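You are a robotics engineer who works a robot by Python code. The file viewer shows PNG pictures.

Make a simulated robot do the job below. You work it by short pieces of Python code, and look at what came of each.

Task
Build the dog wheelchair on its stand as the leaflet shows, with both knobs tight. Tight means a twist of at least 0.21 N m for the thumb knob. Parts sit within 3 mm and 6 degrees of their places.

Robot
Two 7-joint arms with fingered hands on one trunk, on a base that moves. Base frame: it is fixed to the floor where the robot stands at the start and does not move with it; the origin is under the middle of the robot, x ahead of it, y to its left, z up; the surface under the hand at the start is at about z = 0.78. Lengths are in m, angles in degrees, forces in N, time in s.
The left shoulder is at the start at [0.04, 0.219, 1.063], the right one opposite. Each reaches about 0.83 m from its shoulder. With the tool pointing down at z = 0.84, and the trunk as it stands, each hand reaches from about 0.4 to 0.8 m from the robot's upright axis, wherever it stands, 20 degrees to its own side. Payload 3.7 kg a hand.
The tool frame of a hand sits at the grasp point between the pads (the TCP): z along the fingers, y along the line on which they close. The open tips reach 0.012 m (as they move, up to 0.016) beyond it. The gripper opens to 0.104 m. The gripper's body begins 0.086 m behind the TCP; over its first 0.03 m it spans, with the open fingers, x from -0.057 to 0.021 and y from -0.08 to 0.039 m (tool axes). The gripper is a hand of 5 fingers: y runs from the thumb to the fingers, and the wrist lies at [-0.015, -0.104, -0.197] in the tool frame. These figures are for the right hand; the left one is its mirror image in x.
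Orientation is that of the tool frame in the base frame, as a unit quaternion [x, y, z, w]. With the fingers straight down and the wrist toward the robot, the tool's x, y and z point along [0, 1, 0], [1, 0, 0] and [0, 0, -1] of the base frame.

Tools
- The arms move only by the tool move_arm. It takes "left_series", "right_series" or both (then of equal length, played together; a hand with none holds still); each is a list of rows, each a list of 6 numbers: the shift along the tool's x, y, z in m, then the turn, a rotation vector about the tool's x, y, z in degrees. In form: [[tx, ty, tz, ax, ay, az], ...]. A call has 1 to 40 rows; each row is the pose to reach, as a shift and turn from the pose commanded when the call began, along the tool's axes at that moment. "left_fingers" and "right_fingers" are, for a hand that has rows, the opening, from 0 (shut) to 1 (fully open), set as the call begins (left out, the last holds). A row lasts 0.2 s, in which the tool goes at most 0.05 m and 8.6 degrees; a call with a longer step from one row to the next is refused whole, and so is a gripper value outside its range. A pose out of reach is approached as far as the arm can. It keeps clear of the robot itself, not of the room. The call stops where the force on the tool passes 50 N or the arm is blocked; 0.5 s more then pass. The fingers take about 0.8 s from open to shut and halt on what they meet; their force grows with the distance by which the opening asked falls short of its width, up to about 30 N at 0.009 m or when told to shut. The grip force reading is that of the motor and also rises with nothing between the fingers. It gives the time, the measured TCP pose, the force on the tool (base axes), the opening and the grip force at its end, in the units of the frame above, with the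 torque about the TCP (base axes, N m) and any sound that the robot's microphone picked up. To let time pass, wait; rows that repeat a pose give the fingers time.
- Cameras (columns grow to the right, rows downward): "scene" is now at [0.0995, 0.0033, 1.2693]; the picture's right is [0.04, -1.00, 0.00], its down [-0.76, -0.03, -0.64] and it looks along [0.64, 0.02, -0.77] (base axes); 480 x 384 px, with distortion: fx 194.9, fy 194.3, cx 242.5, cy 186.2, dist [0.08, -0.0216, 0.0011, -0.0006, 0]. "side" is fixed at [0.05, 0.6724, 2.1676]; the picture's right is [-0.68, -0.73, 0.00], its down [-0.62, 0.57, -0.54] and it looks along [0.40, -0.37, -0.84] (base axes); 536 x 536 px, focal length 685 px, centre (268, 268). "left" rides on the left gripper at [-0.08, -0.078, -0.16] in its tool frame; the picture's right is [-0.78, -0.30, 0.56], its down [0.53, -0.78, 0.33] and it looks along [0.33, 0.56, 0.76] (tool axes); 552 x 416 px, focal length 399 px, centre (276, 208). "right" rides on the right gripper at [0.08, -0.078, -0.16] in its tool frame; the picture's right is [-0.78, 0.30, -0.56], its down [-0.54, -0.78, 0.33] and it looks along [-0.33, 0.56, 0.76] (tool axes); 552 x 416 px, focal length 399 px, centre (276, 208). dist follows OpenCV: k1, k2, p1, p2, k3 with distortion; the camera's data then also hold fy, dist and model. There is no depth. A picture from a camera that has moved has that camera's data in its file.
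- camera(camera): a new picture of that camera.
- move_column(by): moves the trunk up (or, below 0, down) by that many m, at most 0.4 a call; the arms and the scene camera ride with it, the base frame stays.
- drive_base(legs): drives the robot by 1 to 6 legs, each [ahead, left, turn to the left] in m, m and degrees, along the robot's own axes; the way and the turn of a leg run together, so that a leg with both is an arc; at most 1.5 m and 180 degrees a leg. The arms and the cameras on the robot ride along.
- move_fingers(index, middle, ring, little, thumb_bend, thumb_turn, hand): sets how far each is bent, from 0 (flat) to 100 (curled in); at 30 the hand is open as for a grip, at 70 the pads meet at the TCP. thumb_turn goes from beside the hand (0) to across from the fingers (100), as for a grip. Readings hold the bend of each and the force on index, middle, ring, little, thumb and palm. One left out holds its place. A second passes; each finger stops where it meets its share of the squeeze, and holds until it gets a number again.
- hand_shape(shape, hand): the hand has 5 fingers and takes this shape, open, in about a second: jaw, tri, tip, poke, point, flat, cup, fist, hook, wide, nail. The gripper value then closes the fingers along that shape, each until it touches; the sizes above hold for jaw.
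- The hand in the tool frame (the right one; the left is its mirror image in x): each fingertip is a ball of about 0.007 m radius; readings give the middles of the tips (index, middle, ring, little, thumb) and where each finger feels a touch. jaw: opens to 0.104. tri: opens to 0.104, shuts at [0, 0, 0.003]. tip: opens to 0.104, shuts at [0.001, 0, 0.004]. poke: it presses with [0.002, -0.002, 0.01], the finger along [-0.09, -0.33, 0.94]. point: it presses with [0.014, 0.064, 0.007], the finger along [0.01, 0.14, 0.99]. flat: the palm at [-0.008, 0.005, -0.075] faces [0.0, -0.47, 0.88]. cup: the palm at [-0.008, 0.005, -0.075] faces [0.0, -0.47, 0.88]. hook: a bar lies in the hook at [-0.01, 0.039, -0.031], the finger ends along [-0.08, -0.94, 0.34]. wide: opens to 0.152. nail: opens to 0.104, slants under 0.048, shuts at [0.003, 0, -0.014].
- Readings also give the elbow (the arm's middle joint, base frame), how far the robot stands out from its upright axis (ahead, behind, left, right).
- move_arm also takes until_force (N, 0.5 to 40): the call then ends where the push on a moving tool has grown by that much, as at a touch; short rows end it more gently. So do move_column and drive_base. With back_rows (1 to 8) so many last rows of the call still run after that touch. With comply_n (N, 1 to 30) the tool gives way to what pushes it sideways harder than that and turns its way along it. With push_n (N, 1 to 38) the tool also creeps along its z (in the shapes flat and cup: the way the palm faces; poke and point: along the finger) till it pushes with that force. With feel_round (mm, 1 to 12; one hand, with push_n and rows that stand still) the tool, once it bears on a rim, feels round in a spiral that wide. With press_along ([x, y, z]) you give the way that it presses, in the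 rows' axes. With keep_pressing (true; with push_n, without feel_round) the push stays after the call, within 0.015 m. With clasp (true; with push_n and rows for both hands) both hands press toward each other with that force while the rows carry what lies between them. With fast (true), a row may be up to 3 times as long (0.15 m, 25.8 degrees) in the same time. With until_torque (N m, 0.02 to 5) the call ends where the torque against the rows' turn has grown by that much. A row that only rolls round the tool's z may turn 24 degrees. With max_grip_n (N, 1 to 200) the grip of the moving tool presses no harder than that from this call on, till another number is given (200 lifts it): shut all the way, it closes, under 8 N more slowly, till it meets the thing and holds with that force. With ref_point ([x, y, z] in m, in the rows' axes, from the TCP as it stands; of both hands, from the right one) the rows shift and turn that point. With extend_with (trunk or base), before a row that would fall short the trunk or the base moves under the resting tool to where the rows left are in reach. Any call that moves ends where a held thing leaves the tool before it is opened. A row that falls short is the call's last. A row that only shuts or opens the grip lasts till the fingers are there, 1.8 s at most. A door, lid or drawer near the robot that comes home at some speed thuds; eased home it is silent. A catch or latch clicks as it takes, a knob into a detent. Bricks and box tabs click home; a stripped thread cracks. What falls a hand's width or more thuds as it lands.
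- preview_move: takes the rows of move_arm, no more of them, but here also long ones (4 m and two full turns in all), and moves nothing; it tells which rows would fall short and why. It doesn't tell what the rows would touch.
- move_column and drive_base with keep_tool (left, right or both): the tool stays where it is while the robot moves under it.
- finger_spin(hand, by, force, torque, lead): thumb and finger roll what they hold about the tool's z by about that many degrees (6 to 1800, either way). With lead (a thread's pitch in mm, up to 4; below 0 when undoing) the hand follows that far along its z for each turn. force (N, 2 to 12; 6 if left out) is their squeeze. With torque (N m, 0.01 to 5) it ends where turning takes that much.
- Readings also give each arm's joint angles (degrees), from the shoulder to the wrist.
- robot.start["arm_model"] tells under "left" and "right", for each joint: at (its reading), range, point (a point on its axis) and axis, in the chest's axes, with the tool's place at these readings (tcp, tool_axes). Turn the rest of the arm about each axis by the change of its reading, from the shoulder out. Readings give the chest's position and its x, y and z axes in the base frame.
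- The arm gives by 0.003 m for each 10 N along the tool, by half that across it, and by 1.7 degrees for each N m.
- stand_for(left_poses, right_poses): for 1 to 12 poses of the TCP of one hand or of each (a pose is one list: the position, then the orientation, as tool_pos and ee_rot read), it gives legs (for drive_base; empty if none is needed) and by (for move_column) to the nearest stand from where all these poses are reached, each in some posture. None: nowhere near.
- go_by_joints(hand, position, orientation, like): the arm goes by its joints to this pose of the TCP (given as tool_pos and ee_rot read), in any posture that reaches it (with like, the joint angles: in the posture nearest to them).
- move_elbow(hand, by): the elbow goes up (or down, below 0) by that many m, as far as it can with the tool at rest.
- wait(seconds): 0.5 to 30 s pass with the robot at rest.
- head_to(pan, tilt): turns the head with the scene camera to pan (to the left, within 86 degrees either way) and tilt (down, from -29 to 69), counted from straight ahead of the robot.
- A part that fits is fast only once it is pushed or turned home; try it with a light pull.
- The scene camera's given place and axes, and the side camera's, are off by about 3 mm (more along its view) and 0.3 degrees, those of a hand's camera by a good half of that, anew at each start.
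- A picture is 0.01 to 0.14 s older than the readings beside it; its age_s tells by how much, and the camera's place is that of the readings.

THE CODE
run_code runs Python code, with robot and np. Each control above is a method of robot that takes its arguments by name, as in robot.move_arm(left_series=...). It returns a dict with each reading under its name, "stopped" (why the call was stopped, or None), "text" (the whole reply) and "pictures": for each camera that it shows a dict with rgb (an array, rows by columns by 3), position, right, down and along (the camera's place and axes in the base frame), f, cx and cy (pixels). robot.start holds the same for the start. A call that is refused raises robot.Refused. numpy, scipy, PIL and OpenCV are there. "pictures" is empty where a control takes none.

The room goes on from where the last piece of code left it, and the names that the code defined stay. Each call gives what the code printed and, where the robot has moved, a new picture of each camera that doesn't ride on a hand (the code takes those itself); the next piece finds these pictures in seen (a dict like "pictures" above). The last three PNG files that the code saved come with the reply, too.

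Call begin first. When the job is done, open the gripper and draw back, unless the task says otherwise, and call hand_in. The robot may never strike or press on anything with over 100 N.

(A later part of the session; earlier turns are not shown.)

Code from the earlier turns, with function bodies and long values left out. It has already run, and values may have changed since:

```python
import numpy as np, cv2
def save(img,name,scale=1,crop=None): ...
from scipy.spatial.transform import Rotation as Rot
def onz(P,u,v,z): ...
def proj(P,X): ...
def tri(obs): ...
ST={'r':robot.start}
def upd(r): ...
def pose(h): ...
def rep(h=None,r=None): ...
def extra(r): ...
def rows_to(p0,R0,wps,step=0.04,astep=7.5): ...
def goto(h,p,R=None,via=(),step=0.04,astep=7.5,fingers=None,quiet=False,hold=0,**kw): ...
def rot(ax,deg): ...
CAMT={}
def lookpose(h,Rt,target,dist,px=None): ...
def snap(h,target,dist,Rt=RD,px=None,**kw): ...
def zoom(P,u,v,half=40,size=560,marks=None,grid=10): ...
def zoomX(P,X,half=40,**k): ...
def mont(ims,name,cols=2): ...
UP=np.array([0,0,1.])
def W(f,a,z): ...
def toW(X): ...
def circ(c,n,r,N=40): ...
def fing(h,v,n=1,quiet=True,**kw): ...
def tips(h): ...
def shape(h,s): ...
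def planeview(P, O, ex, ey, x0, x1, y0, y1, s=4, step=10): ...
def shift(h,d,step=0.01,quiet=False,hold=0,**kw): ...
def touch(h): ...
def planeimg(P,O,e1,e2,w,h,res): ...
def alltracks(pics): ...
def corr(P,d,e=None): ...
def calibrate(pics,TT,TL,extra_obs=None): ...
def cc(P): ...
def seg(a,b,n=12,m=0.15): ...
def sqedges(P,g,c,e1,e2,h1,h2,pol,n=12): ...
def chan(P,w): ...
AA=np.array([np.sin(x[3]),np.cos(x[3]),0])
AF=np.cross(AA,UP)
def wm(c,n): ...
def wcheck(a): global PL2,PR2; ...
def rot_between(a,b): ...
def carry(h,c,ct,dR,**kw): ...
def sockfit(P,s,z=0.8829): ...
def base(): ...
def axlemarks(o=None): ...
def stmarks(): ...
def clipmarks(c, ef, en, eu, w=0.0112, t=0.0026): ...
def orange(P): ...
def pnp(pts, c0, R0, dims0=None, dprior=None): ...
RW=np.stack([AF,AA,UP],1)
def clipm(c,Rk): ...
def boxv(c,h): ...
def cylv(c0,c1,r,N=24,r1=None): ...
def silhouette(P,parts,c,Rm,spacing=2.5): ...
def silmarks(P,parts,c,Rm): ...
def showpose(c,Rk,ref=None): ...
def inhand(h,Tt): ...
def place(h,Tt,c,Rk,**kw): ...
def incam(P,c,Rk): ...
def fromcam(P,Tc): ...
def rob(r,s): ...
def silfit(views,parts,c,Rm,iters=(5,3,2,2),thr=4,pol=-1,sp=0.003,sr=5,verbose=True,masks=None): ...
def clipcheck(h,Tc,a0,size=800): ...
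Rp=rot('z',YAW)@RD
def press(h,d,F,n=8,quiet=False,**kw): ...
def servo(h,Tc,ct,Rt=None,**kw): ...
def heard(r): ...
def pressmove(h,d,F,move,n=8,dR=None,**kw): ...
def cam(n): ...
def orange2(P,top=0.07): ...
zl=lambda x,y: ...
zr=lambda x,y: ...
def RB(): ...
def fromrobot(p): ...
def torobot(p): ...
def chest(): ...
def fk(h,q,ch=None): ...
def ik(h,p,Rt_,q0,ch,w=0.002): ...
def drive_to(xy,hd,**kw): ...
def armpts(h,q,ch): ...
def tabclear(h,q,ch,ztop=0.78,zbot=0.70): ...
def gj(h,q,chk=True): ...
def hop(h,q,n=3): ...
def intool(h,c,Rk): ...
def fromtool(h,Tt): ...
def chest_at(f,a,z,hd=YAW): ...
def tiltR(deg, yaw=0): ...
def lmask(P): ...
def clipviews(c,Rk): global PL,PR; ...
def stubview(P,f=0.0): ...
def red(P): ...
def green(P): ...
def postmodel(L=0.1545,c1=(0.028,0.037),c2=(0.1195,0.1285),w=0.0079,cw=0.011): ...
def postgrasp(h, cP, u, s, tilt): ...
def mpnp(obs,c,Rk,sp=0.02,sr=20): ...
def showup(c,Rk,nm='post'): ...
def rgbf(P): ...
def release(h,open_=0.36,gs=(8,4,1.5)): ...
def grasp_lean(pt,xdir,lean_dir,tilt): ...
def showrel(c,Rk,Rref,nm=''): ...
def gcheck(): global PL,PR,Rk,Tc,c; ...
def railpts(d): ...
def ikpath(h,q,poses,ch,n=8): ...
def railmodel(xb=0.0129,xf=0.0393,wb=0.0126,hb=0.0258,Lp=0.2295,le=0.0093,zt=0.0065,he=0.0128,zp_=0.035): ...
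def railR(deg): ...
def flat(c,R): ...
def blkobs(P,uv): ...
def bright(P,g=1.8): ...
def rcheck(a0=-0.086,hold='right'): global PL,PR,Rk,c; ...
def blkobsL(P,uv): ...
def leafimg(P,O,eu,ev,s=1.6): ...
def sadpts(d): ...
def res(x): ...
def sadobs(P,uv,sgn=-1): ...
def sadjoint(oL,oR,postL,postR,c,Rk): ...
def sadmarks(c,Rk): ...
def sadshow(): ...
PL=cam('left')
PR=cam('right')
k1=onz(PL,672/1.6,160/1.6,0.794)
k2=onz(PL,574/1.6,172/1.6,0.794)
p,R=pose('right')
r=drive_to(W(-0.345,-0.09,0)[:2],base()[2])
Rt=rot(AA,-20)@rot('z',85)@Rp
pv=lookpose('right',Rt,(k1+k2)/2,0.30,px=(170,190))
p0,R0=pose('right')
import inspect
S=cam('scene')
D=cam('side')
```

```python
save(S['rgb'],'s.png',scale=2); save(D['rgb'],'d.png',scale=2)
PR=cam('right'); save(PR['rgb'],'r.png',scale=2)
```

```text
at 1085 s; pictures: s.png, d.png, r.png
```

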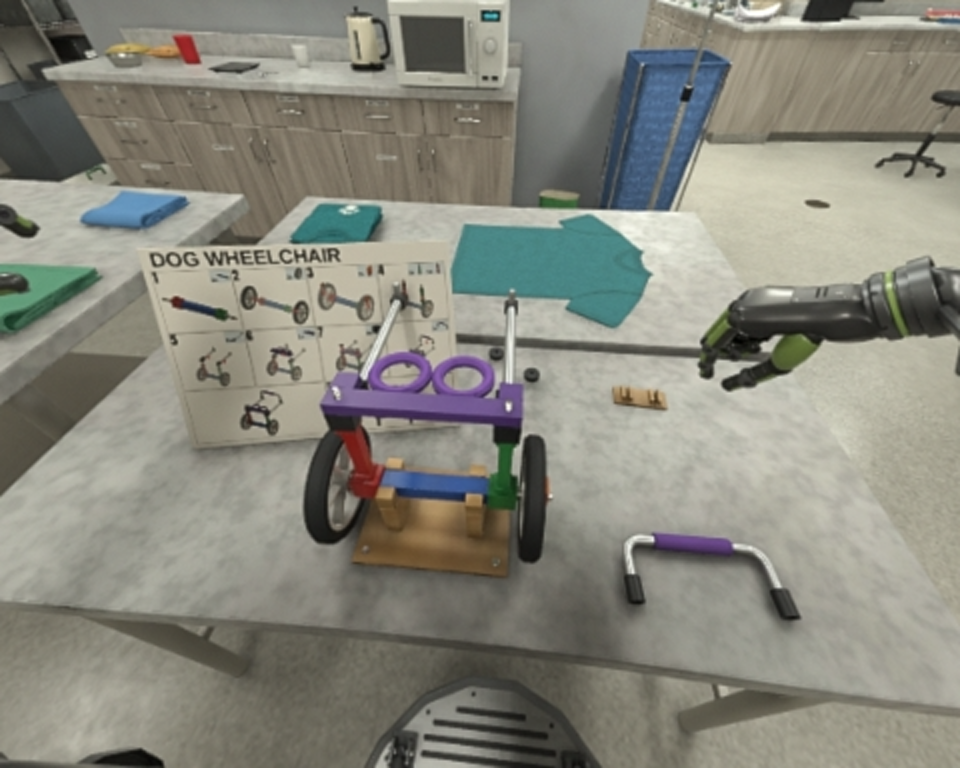

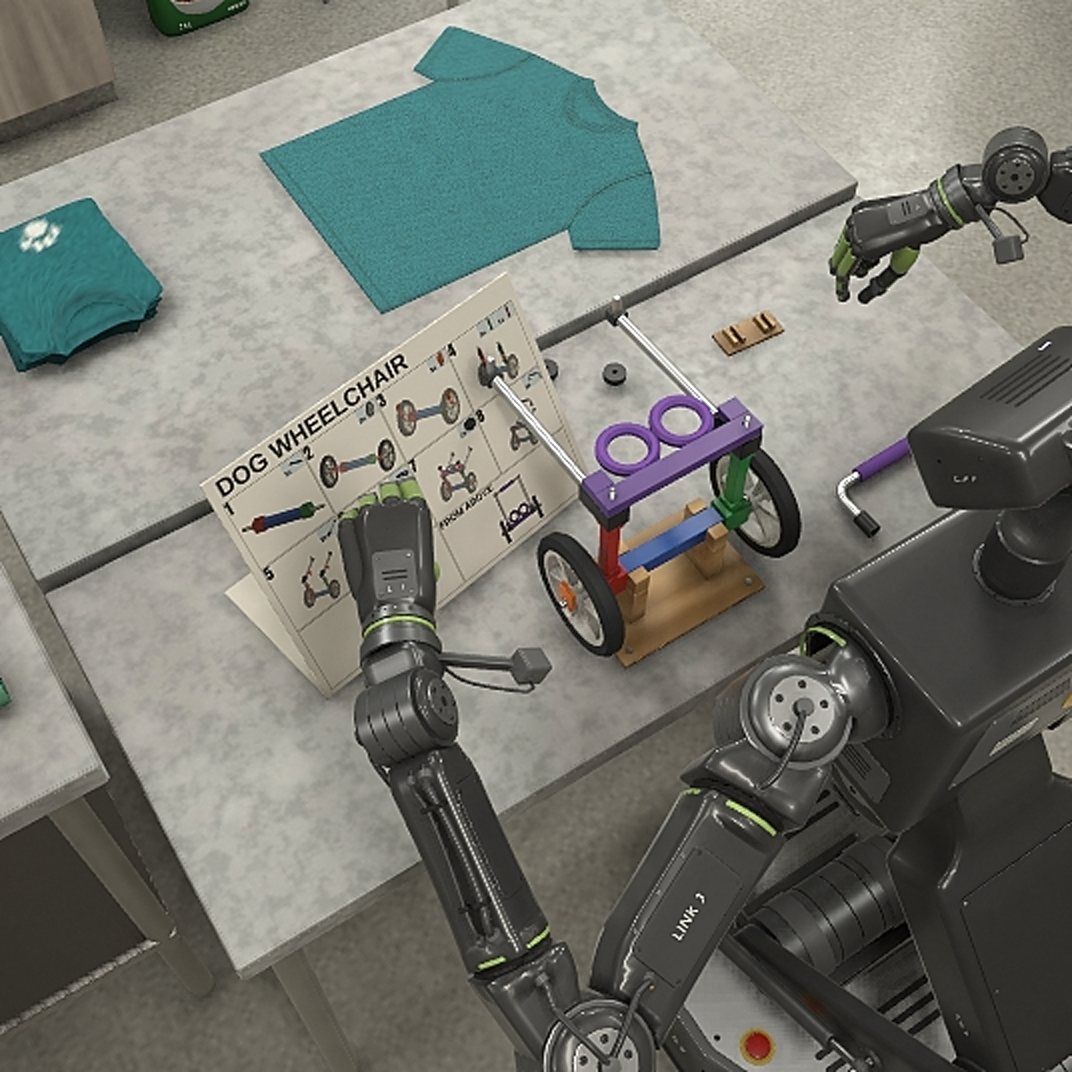

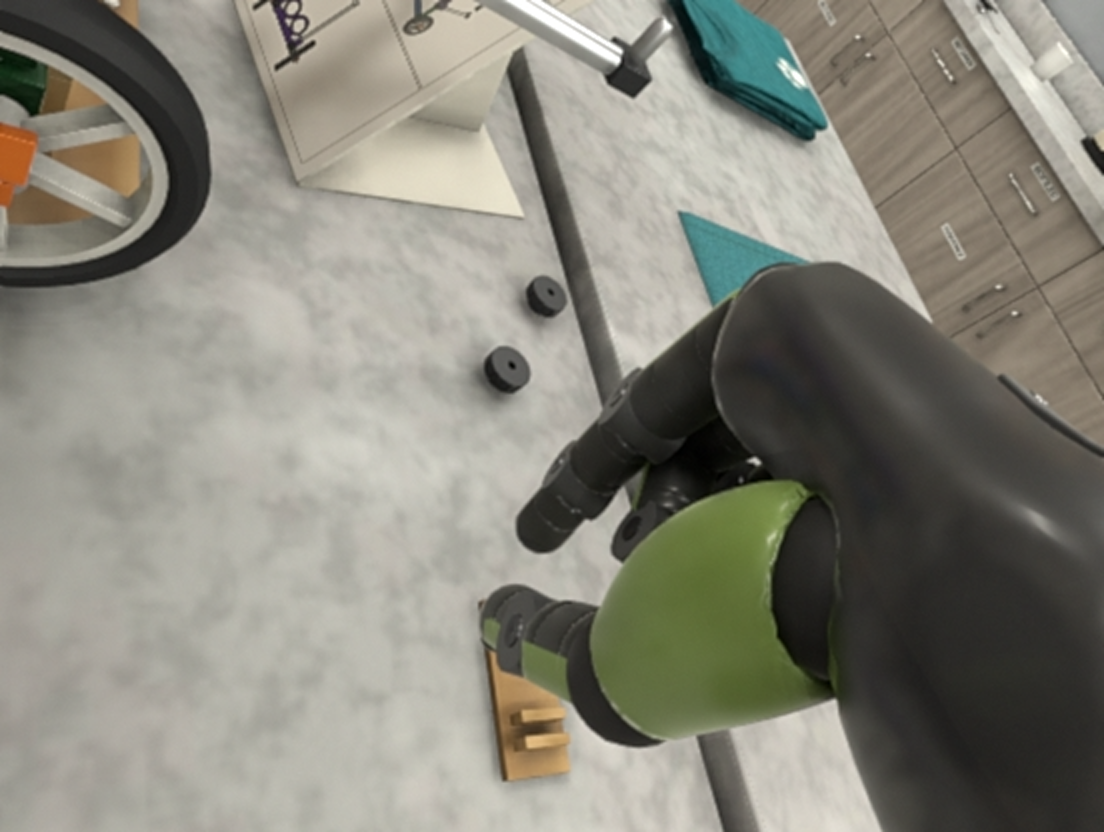

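```python
print(toW(pv), (RW.T@Rt).round(2))
r=goto('right',pv,Rt,via=[(pv-AA*0.08+UP*0.04,Rt)],fingers=0.45)
print(toW(pose('right')[0]))
K1=cam('right'); save(K1,'r.png',scale=2)
```

```text
[ 0.3177 -0.1667  0.9019] [[-0.94  0.08  0.34]
 [ 0.09  1.   -0.  ]
 [-0.34  0.03 -0.94]]
right pos [ 0.8374 -0.2196  0.901 ] q [0.131, 0.976, -0.007, 0.173] F [0.5, -0.1, 0.3] M [0.02, 0.01, 0.01] gap 0.0453 grip 0.0 ff [0.1, 0.0, 0.0, 0.0, 0.0, 0.0] J [86.0, 22.1, -83.9, 54.1, 108.7, -55.0, -67.0]
>> right joints allow a turn about the tool's z of: [30.0, -20.0]
[ 0.3187 -0.1661  0.901 ]
at 1088 s; pictures: scene, side, r.png
```

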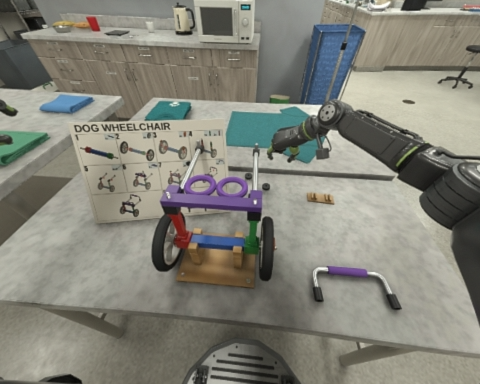

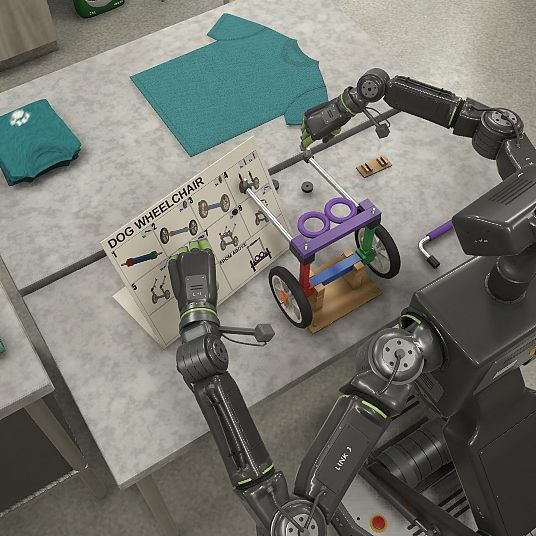

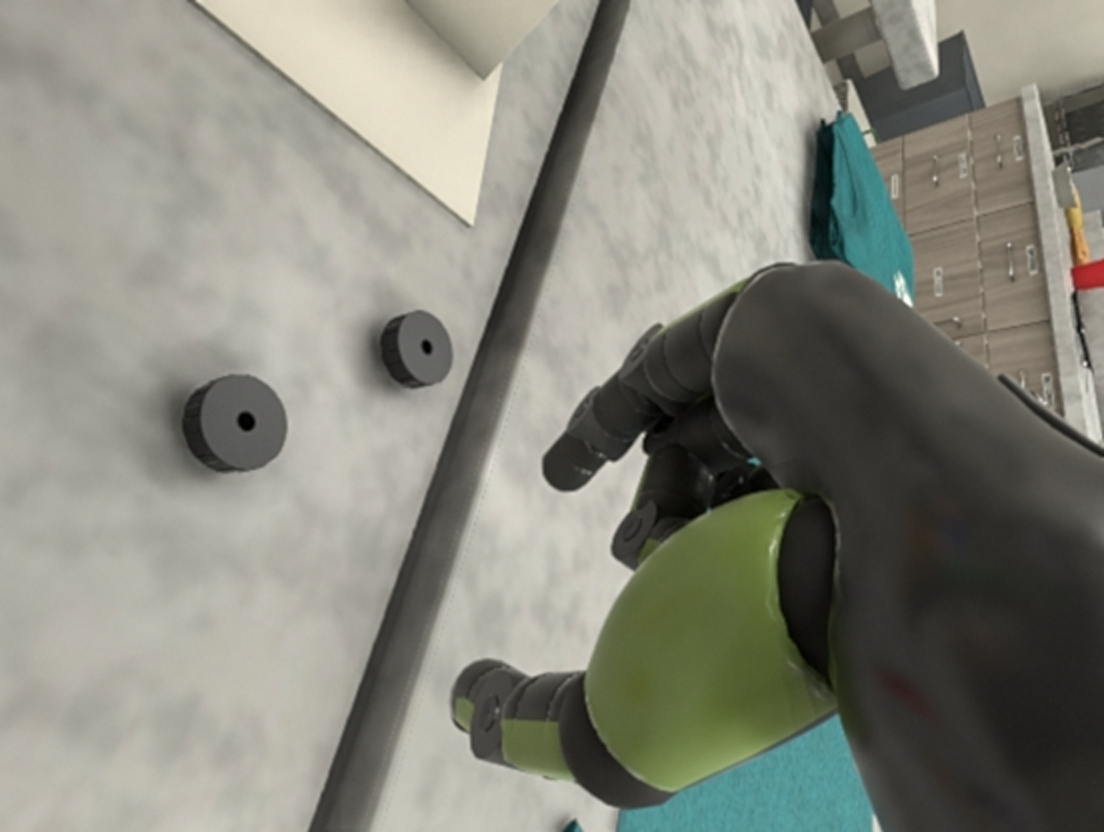

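```python
h1,e=tri([(K1,246/2-0.25,421/2-0.25),(PR,511.5/2-.25,365.5/2-.25)]); print(toW(h1),e)
h2,e=tri([(K1,426.5/2-0.25,347/2-0.25),(PR,550/2-.25,292.5/2-.25)]); print(toW(h2),e)
mont([bright(zoom(K1,117,211,35)) if False else zoom(K1,117,211,35),zoom(K1,208,175,30),zoom(PR,253,184,20),zoom(PR,273,148,20)],'z.png')
```

```text
[ 0.2848 -0.1271  0.7959] [0.0001 0.0001]
[ 0.3404 -0.0535  0.793 ] [0.0002 0.0002]
at 1088 s; pictures: z.png
```

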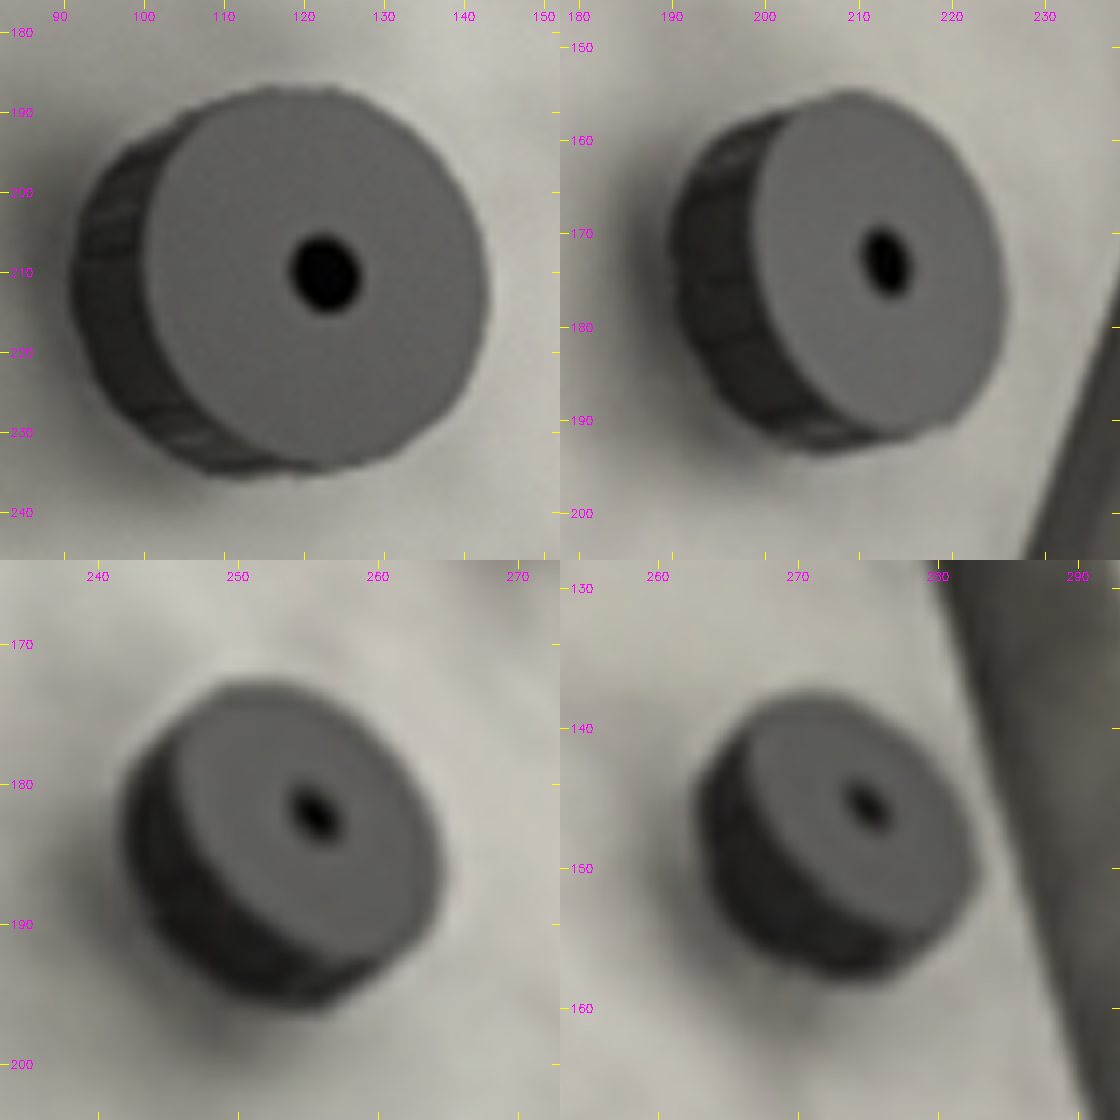

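```python
def knobparts(r,h): return [cylv([0,0,-h],[0,0,0],r,32)]
ims=[]
for nm,hh,uv in (('k1',h1,(117,211,35)),('k2',h2,(208,175,30))):
    top=onz(K1,*proj(K1,hh)[0],0.794)
    best=[]
    for r_ in (0.013,0.0135,0.014,0.0145,0.015):
        for h_ in (0.012,0.014,0.016):
            pass
    # direct: top-face ellipse points
    ims.append(zoom(K1,*uv,marks=silmarks(K1,knobparts(0.014,0.014),top,np.eye(3))+[circ(top,UP,0.014),circ(top,UP,0.003)]))
    print(nm,toW(top))
mont(ims,'z.png')
```

```text
k1 [ 0.2857 -0.1262  0.794 ]
k2 [ 0.3397 -0.0543  0.794 ]
at 1088 s; pictures: z.png
```

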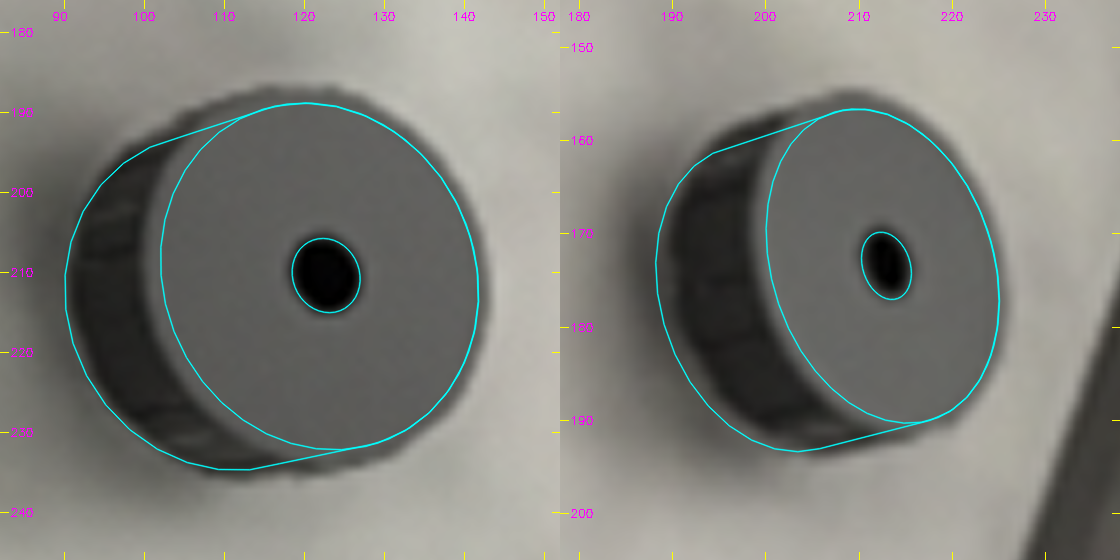

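```python
touch('right')
k1=W(0.2853,-0.1266,0.795); k2=W(0.340,-0.054,0.795)
def prev(h,poses):
    p0,R0=pose(h); rows=[]
    for p,R in poses:
        rows.append(list(map(float,R0.T@(p-p0)))+list(map(float,np.degrees(Rot.from_matrix(R0.T@R).as_rotvec()))))
    r=robot.preview_move(**{h+'_series':rows}); return r['text']
for tl,yw in ((20,85),(20,80),(25,80),(15,80)):
    Rg=rot(AA,-tl)@rot('z',yw)@Rp
    g=W(0.340,-0.054,0.7935)
    print(tl,yw,prev('right',[(g-AA*0.05+UP*0.05,Rg),(g+UP*0.035,Rg),(g,Rg)])[:300])
    print('  cam',toW(g+Rg@[0.08,-0.078,-0.16]).round(3),'wrist',toW(g+Rg@[-0.015,-0.104,-0.197]).round(3))
print(toW(ST['r']['right_elbow']))
```

```text
[] [[-0.2, 29.8, 3.9], [-8.5, -4.0, -46.9], [-24.9, -6.7, -56.2], [-36.0, -8.0, -62.6], [0.1, -31.4, 2.9]]
20 85 every row is in reach
right fingertips at the last pose, as now bent (base frame): [[0.886, -0.084, 0.792], [0.868, -0.116, 0.842], [0.879, -0.122, 0.856], [0.886, -0.126, 0.865], [0.87, -0.143, 0.791]]
  cam [ 0.204 -0.125  0.914] wrist [ 0.278 -0.159  0.981]
20 80 every row is in reach
right fingertips at the last pose, as now bent (base frame): [[0.888, -0.085, 0.793], [0.867, -0.117, 0.842], [0.877, -0.124, 0.856], [0.885, -0.129, 0.865], [0.867, -0.142, 0.79]]
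  cam [ 0.199 -0.117  0.912] wrist [ 0.27  -0.159  0.977]
25 80 every row is in reach
right fingertips at the last pose, as now bent (base frame): [[0.888, -0.085, 0.793], [0.863, -0.116, 0.841], [0.872, -0.123, 0.856], [0.879, -0.127, 0.866], [0.868, -0.142, 0.79]]
  cam [ 0.189 -0.117  0.899] wrist [ 0.254 -0.159  0.971]
15 80 right hand would fall short: row 2, 3 (row 2: the arm is stretched; short by 0.006 m and 0.0 degrees; the last pose is in reach with the trunk moved by -0.05 m; with extend_with the robot looks for a place from which the rows are in reach)
right fingertips at the last pose, as now bent (base frame):
  cam [ 0.209 -0.117  0.924] wrist [ 0.286 -0.159  0.983]
[-0.0044 -0.4125  1.0815]
at 1088 s; pictures: scene, side
```

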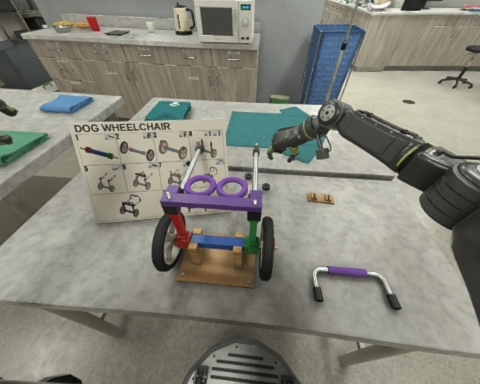

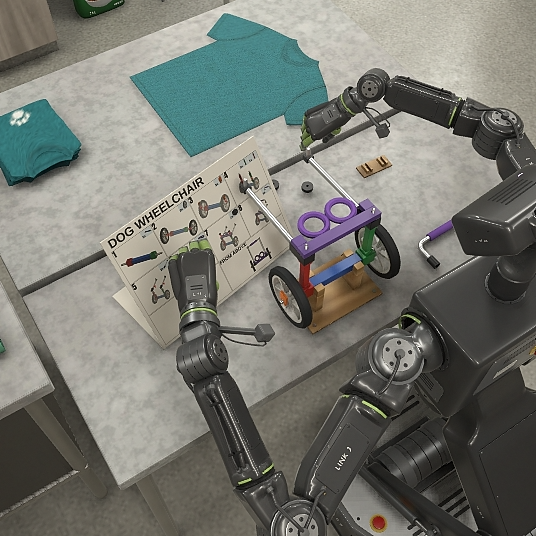

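```python
Rg=rot(AA,-20)@rot('z',88)@Rp
r=goto('right',W(0.338,-0.125,0.822),Rg,via=[(W(0.335,-0.165,0.835),Rg)],step=0.02)
K2=cam('right')
r=goto('right',W(0.3388,-0.054,0.815),Rg,step=0.01,until_force=4)
print(toW(pose('right')[0]))
K3=cam('right'); mont([K2['rgb'],K3['rgb']],'r.png')
D=cam('side'); save(D,'d.png',scale=4,crop=(250,90,430,240))
```

```text
right pos [ 0.8631 -0.1829  0.8229] q [0.104, 0.979, -0.012, 0.173] F [-0.3, -0.2, 0.3] M [-0.01, -0.03, -0.01] gap 0.0453 grip 0.1 ff [0.0, 0.0, 0.0, 0.0, 0.1, 0.0] J [78.6, 8.3, -80.0, 33.3, 108.1, -54.4, -81.4]
>> right joints allow a turn about the tool's z of: [20.0, 0.0]
right pos [ 0.8752 -0.1132  0.8154] q [0.104, 0.979, -0.012, 0.173] F [-1.0, 0.0, -1.2] M [-0.01, -0.01, 0.01] gap 0.0453 grip 0.0 ff [0.0, 0.1, 0.1, 0.1, 0.0, 0.1] J [78.9, -10.6, -73.5, 7.5, 106.0, -55.2, -90.5]
>> right joints allow a turn about the tool's z of: [0.0, 0.0]
[ 0.3372 -0.0547  0.8154]
at 1093 s; pictures: scene, side, r.png, d.png
```

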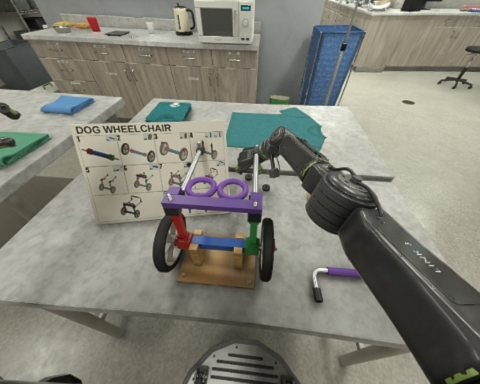

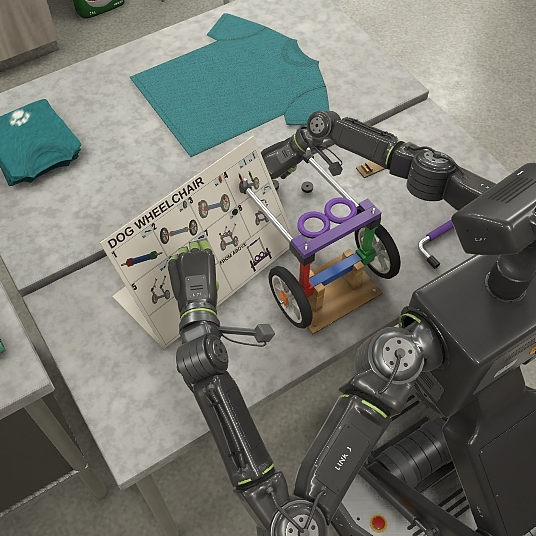

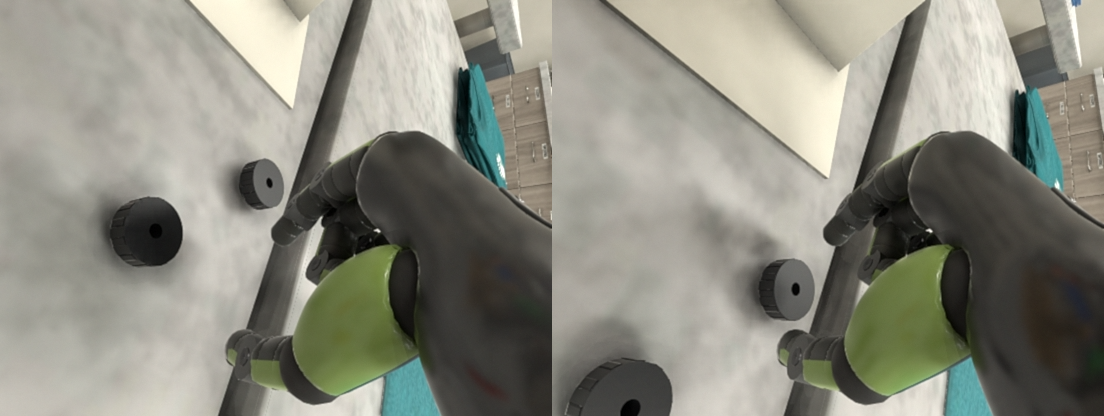

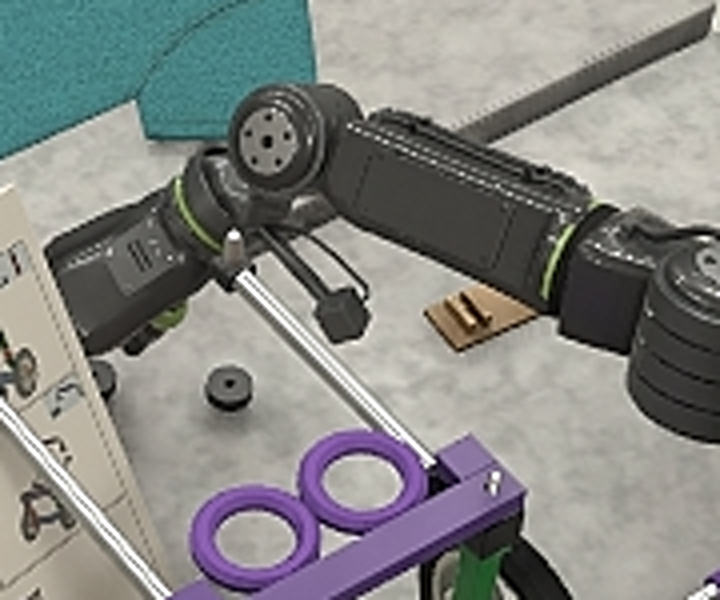

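```python
def holeuv(P,u,v,w=12,frac=0.5):
    g=P['rgb'].astype(float).mean(2); u0,v0=int(round(u)),int(round(v))
    s=g[v0-w:v0+w+1,u0-w:u0+w+1]
    from scipy.ndimage import label
    lo=s.min(); hi=np.median(s); m=s<lo+(hi-lo)*frac
    L,n=label(m); i=np.unravel_index(s.argmin(),s.shape); m=L==L[i]
    yy,xx=np.nonzero(m); return u0-w+xx.mean(),v0-w+yy.mean()
a=holeuv(K3,795-552,289); b=holeuv(K2,269,183,8); c=holeuv(K1,213,173,7)
X,e=tri([(K3,*a),(K2,*b),(K1,*c)]); print(a,b,c,toW(X),e)
a1=holeuv(K2,155,231,9,0.3); b1=holeuv(K1,123,210,9)
X1,e=tri([(K2,*a1),(K1,*b1)]); print(toW(X1),e)
for z in (0.792,0.794): print(toW(onz(K3,*a,z)))
top=onz(K3,*a,0.792)
mont([zoom(K3,235,289,45,marks=silmarks(K3,knobparts(0.015,0.012),top,np.eye(3))+[circ(top,UP,0.015),circ(top,UP,0.003)]),zoom(K2,262,184,35,marks=silmarks(K2,knobparts(0.015,0.012),top,np.eye(3))+[circ(top,UP,0.015),circ(top,UP,0.003)])],'z.png')
```

```text
(np.float64(243.3116883116883), np.float64(288.6753246753247)) (np.float64(269.0), np.float64(182.5)) (np.float64(213.0), np.float64(173.0)) [ 0.335  -0.059   0.8007] [0.0005 0.0004 0.0003]
[ 0.2818 -0.1297  0.8022] [0.0004 0.0004]
[ 0.3441 -0.0541  0.792 ]
[ 0.3422 -0.0552  0.794 ]
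at 1093 s; pictures: z.png
```

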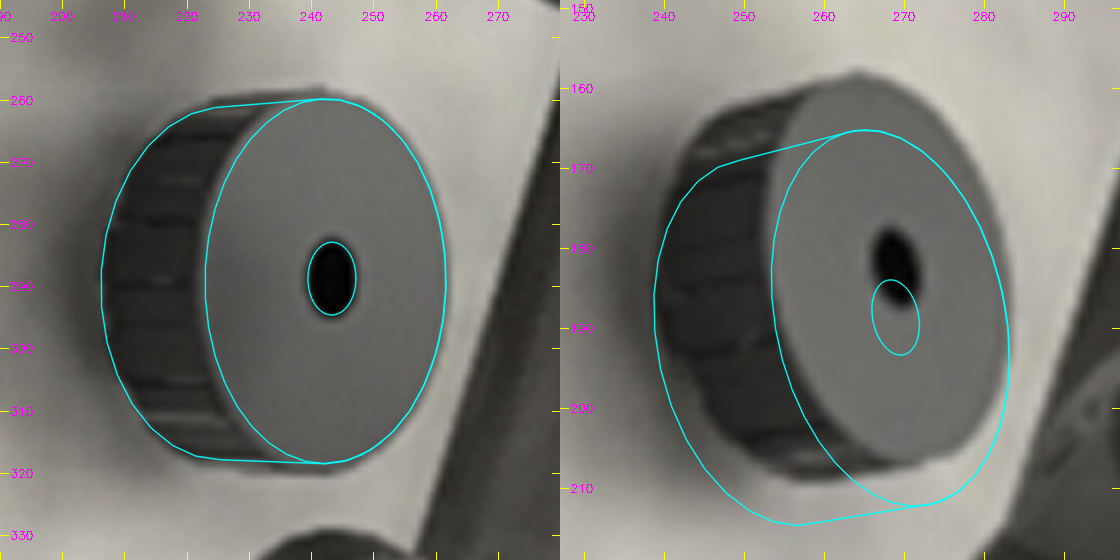

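```python
d=holeuv(PR,275,146,5); d1=holeuv(PR,255.5,182.5,5); e1=holeuv(K3,78,408,7,0.4)
X,e=tri([(K3,*a),(K2,*b),(K1,*c),(PR,*d)]); print(toW(X),e)
X1,e=tri([(K2,*a1),(K1,*b1),(PR,*d1)]); print(toW(X1),e)
ims=[]
for P,uv,XX in ((K3,(235,289,45),a),(K2,(262,184,35),b),(K2,(147,231,50),a1),(K1,(117,211,35),b1)):
    top=onz(P,*XX,0.800); print(toW(top))
    ims.append(zoom(P,*uv,marks=silmarks(P,knobparts(0.0145,0.011)+[cylv([0,0,-0.02],[0,0,-0.011],0.007)],top,np.eye(3))+[circ(top,UP,0.0145),circ(top,UP,0.003)]))
mont(ims,'z.png')
```

```text
[ 0.3359 -0.0581  0.7992] [0.0009 0.0005 0.0001 0.001 ]
[ 0.2848 -0.1269  0.7963] [0.0006 0.0004 0.0003]
[ 0.3363 -0.0583  0.8   ]
[ 0.3351 -0.0583  0.8   ]
[ 0.2831 -0.1281  0.8   ]
[ 0.2828 -0.1291  0.8   ]
at 1093 s; pictures: z.png
```

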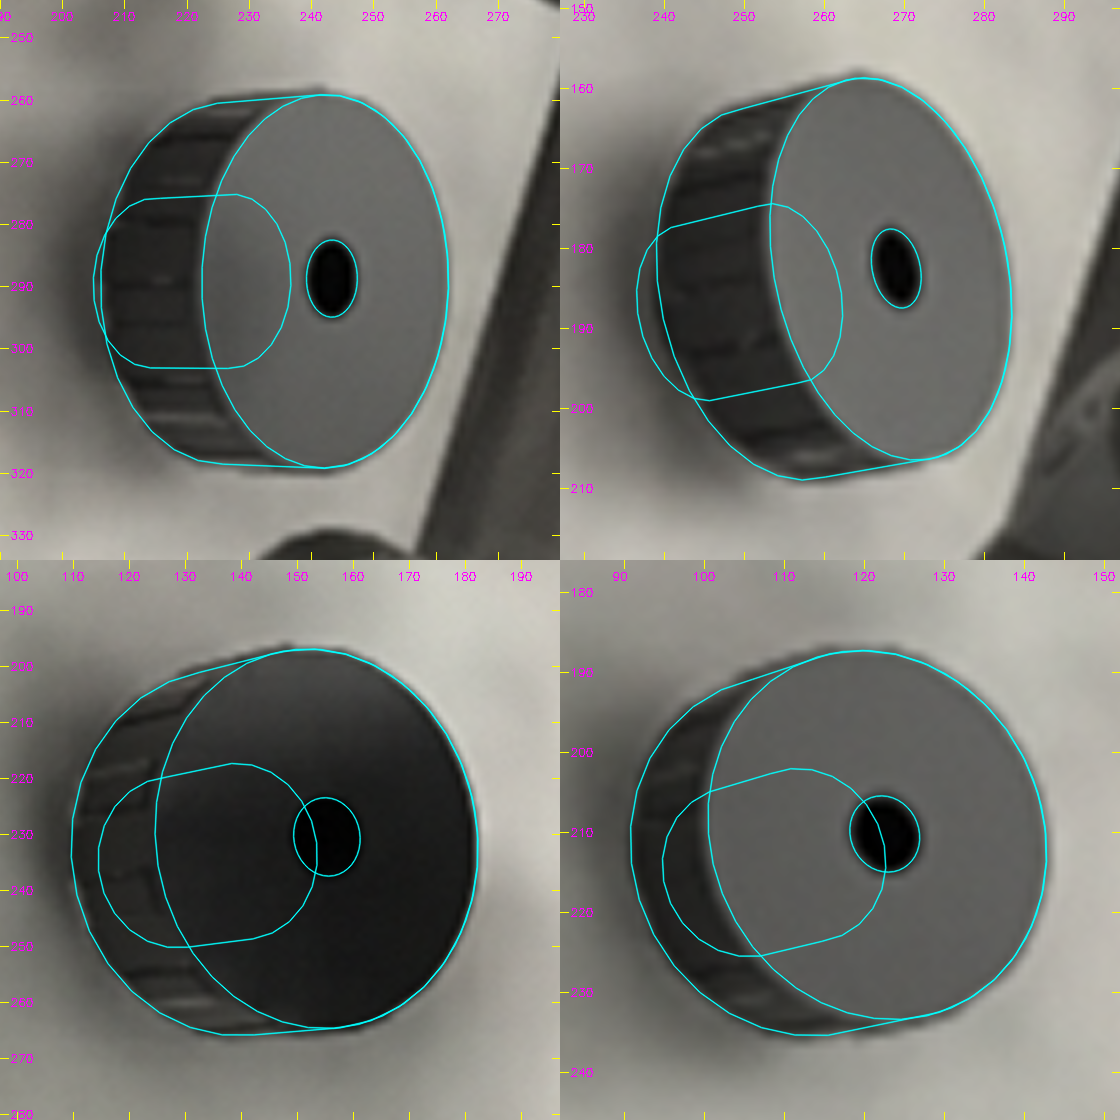

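```python
r=goto('right',W(0.3372,-0.0565,0.7965),Rg,step=0.005,until_force=3)
print(toW(pose('right')[0]))
K4=cam('right'); p,R=pose('right'); T=[p+R@t for t in tips('right')[[0,4]]]
a4=holeuv(K4,*proj(K4,W(0.338,-0.057,0.798))[0],12); print(a4,[toW(t) for t in T])
X,e=tri([(K3,*a),(K2,*b),(K4,*a4)]); print(toW(X),e, toW(onz(K4,*a4,0.798)))
mont([zoom(K4,265,290,90,marks=T)],'z.png',1)
```

```text
right pos [ 0.875  -0.1136  0.8158] q [0.104, 0.979, -0.013, 0.173] F [-0.1, 0.7, -0.3] M [-0.01, 0.0, 0.02] gap 0.0453 grip 0.1 ff [0.1, 0.1, 0.0, 0.1, 0.0, 0.0] J [79.0, -10.6, -73.5, 7.5, 105.9, -55.3, -90.4]
>> right hand out of reach, approached as far as the arm can: row 1 (row 1: the arm is stretched; short by 0.005 m and 0.0 degrees) | right joints allow a turn about the tool's z of: [0.0, 0.0]
[ 0.337  -0.0551  0.8158]
(np.float64(242.57894736842104), np.float64(287.7368421052632)) [array([ 0.3395, -0.0254,  0.8125]), array([ 0.3369, -0.0865,  0.8127])]
[ 0.3342 -0.0593  0.8011] [0.0008 0.0001 0.0007] [ 0.3363 -0.0581  0.798 ]
at 1094 s; pictures: scene, side, z.png
```

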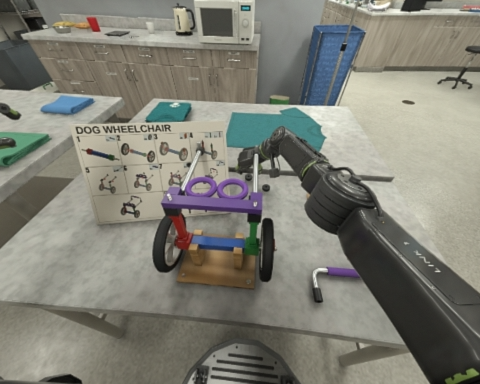

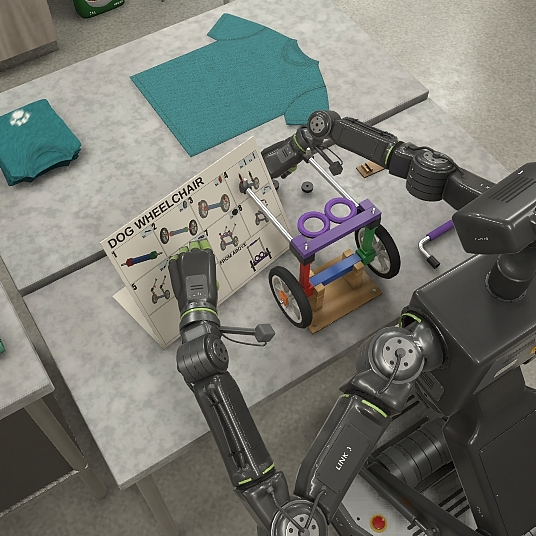

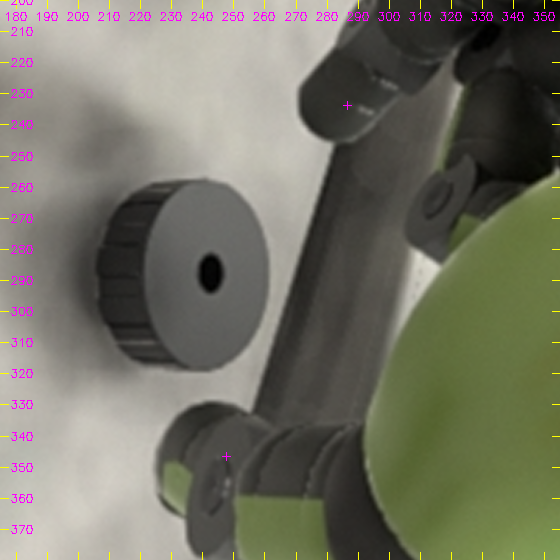

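```python
r=upd(robot.move_column(by=-0.019,until_force=3)); rep('right'); extra(r)
print(toW(pose('right')[0]))
K4=cam('right'); p,R=pose('right'); T=[p+R@t for t in tips('right')[[0,4]]]
a4=holeuv(K4,*proj(K4,W(0.337,-0.058,0.799))[0],12); print(a4,[toW(t) for t in T])
X,e=tri([(K3,*a),(K2,*b),(K4,*a4)]); print(toW(X),e, toW(onz(K4,*a4,0.798)))
mont([zoom(K4,265,290,90,marks=T)],'z.png',1)
```

```text
right pos [ 0.8746 -0.112   0.7975] q [0.104, 0.979, -0.013, 0.173] F [-0.3, 0.9, 0.2] M [0.07, 0.03, 0.05] gap 0.0453 grip 0.0 ff [0.0, 0.0, 0.1, 0.0, 0.1, 0.0] J [79.2, -10.7, -73.7, 7.3, 106.2, -55.4, -90.4]
[ 0.3364 -0.0536  0.7975]
(np.float64(271.0344827586207), np.float64(287.13793103448273)) [array([ 0.3388, -0.0239,  0.7942]), array([ 0.3362, -0.085 ,  0.7944])]
[ 0.337  -0.0565  0.7979] [0.0014 0.0002 0.0013] [ 0.3354 -0.056   0.798 ]
at 1096 s; pictures: scene, side, z.png
```

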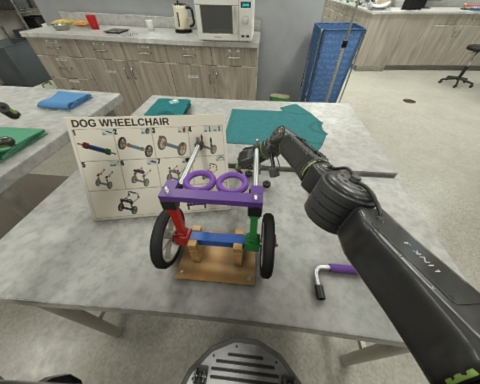

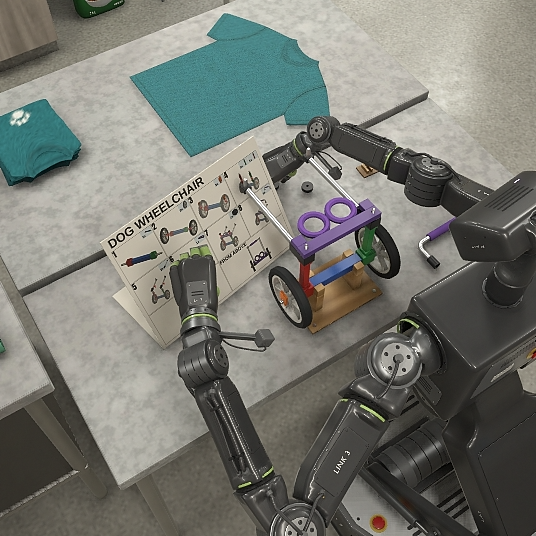

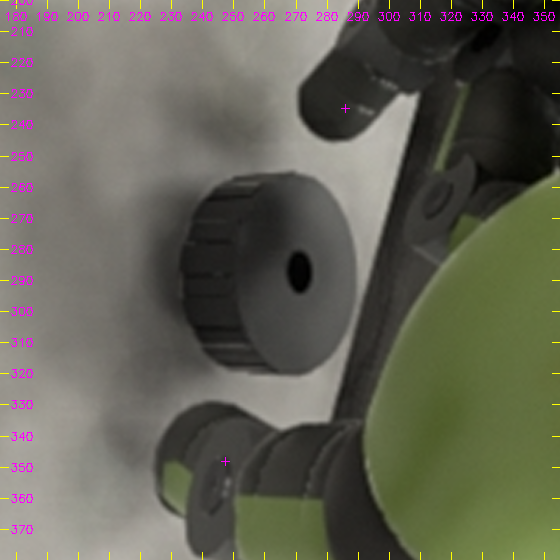

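```python
r=shift('right',-AF*0.0015-AA*0.0015-UP*0.001,quiet=True); extra(r)
r=fing('right',0,n=2,max_grip_n=7,quiet=False); touch('right')
K5=cam('right')
r=upd(robot.move_column(by=0.02)); rep('right'); extra(r)
K6=cam('right')
mont([zoom(K5,265,290,70),zoom(K6,265,290,70)],'z.png')
```

```text
>> right joints allow a turn about the tool's z of: [20.0, 0.0]
right pos [ 0.8729 -0.113   0.7934] q [0.103, 0.98, -0.014, 0.172] F [0.3, -1.4, 0.3] M [-0.02, 0.01, -0.01] gap 0.0236 grip 7.6 ff [6.1, 0.0, 0.0, 0.1, 6.0, 0.0] J [78.0, -7.3, -74.3, 14.3, 104.2, -54.2, -86.4]
>> right joints allow a turn about the tool's z of: [20.0, 0.0]
['right_touch: [[-0.0012, 0.0145, 0.0027], -, -, -, [-0.0013, -0.0139, 0.0044]]'] [[0.7, 20.6, 3.7], [-8.6, -3.6, -53.0], [-24.5, -6.9, -61.2], [-35.8, -8.1, -66.3], [-0.2, -20.3, 3.5]]
right pos [ 0.873  -0.1142  0.8143] q [0.103, 0.98, -0.014, 0.172] F [-0.9, -0.3, -0.8] M [0.08, -0.02, -0.02] gap 0.0253 grip 3.0 ff [3.1, 0.1, 0.0, 0.1, 3.1, 0.0] J [78.2, -6.6, -76.6, 15.6, 106.1, -53.8, -85.6]
at 1099 s; pictures: scene, side, z.png
```

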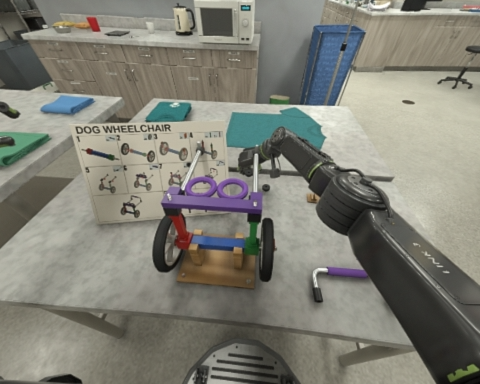

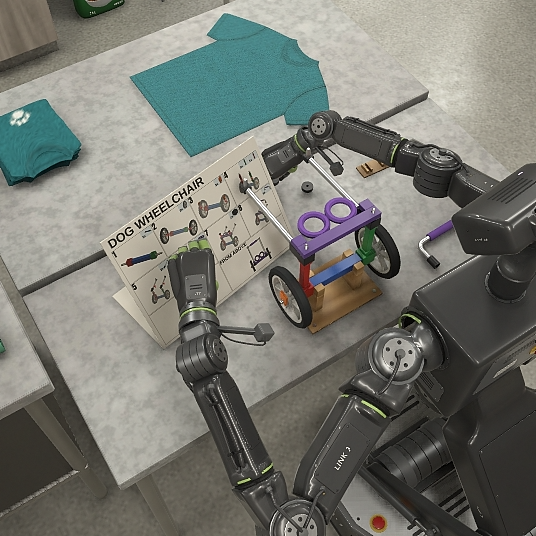

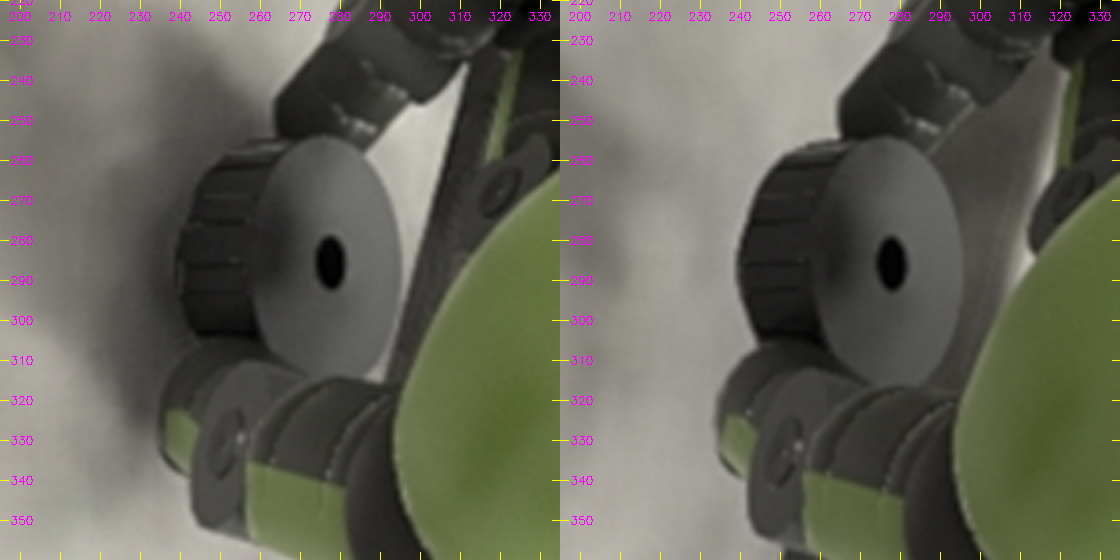

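```python
p,R=pose('right'); Rg=R
r=goto('right',W(0.325,-0.20,0.85),Rg,via=[(W(0.333,-0.075,0.822),Rg),(W(0.33,-0.13,0.83),Rg)],step=0.02)
r=goto('right',W(0.12,-0.26,0.812),Rg,via=[(W(0.22,-0.25,0.86),Rg),(W(0.12,-0.26,0.85),Rg)],step=0.025)
touch('right')
K7=cam('right'); save(K7,'r.png',scale=1.5)
```

```text
right pos [ 0.8367 -0.253   0.8502] q [0.102, 0.979, -0.012, 0.174] F [-1.2, 0.7, -0.7] M [-0.02, 0.03, 0.03] gap 0.0255 grip 2.7 ff [3.1, 0.0, 0.0, 0.0, 3.0, 0.1] J [79.6, 22.1, -80.0, 47.7, 108.9, -56.8, -79.3]
>> right joints allow a turn about the tool's z of: [30.0, -20.0]
right pos [ 0.6264 -0.2767  0.8151] q [0.104, 0.98, -0.015, 0.17] F [-1.2, 0.3, 0.0] M [-0.02, -0.02, 0.02] gap 0.0255 grip 2.8 ff [2.8, 0.1, 0.1, 0.0, 3.0, 0.1] J [73.7, 59.6, -87.9, 109.4, 91.7, -41.6, -50.8]
>> right joints allow a turn about the tool's z of: [170.0, -190.0]
['right_touch: [[-0.001, 0.0149, 0.0052], -, -, -, [-0.0005, -0.0142, 0.0031]]'] [[0.7, 20.6, 3.7], [-8.6, -2.4, -53.8], [-24.9, -5.5, -61.1], [-36.5, -6.7, -66.7], [-0.2, -20.3, 3.5]]
at 1105 s; pictures: scene, side, r.png
```

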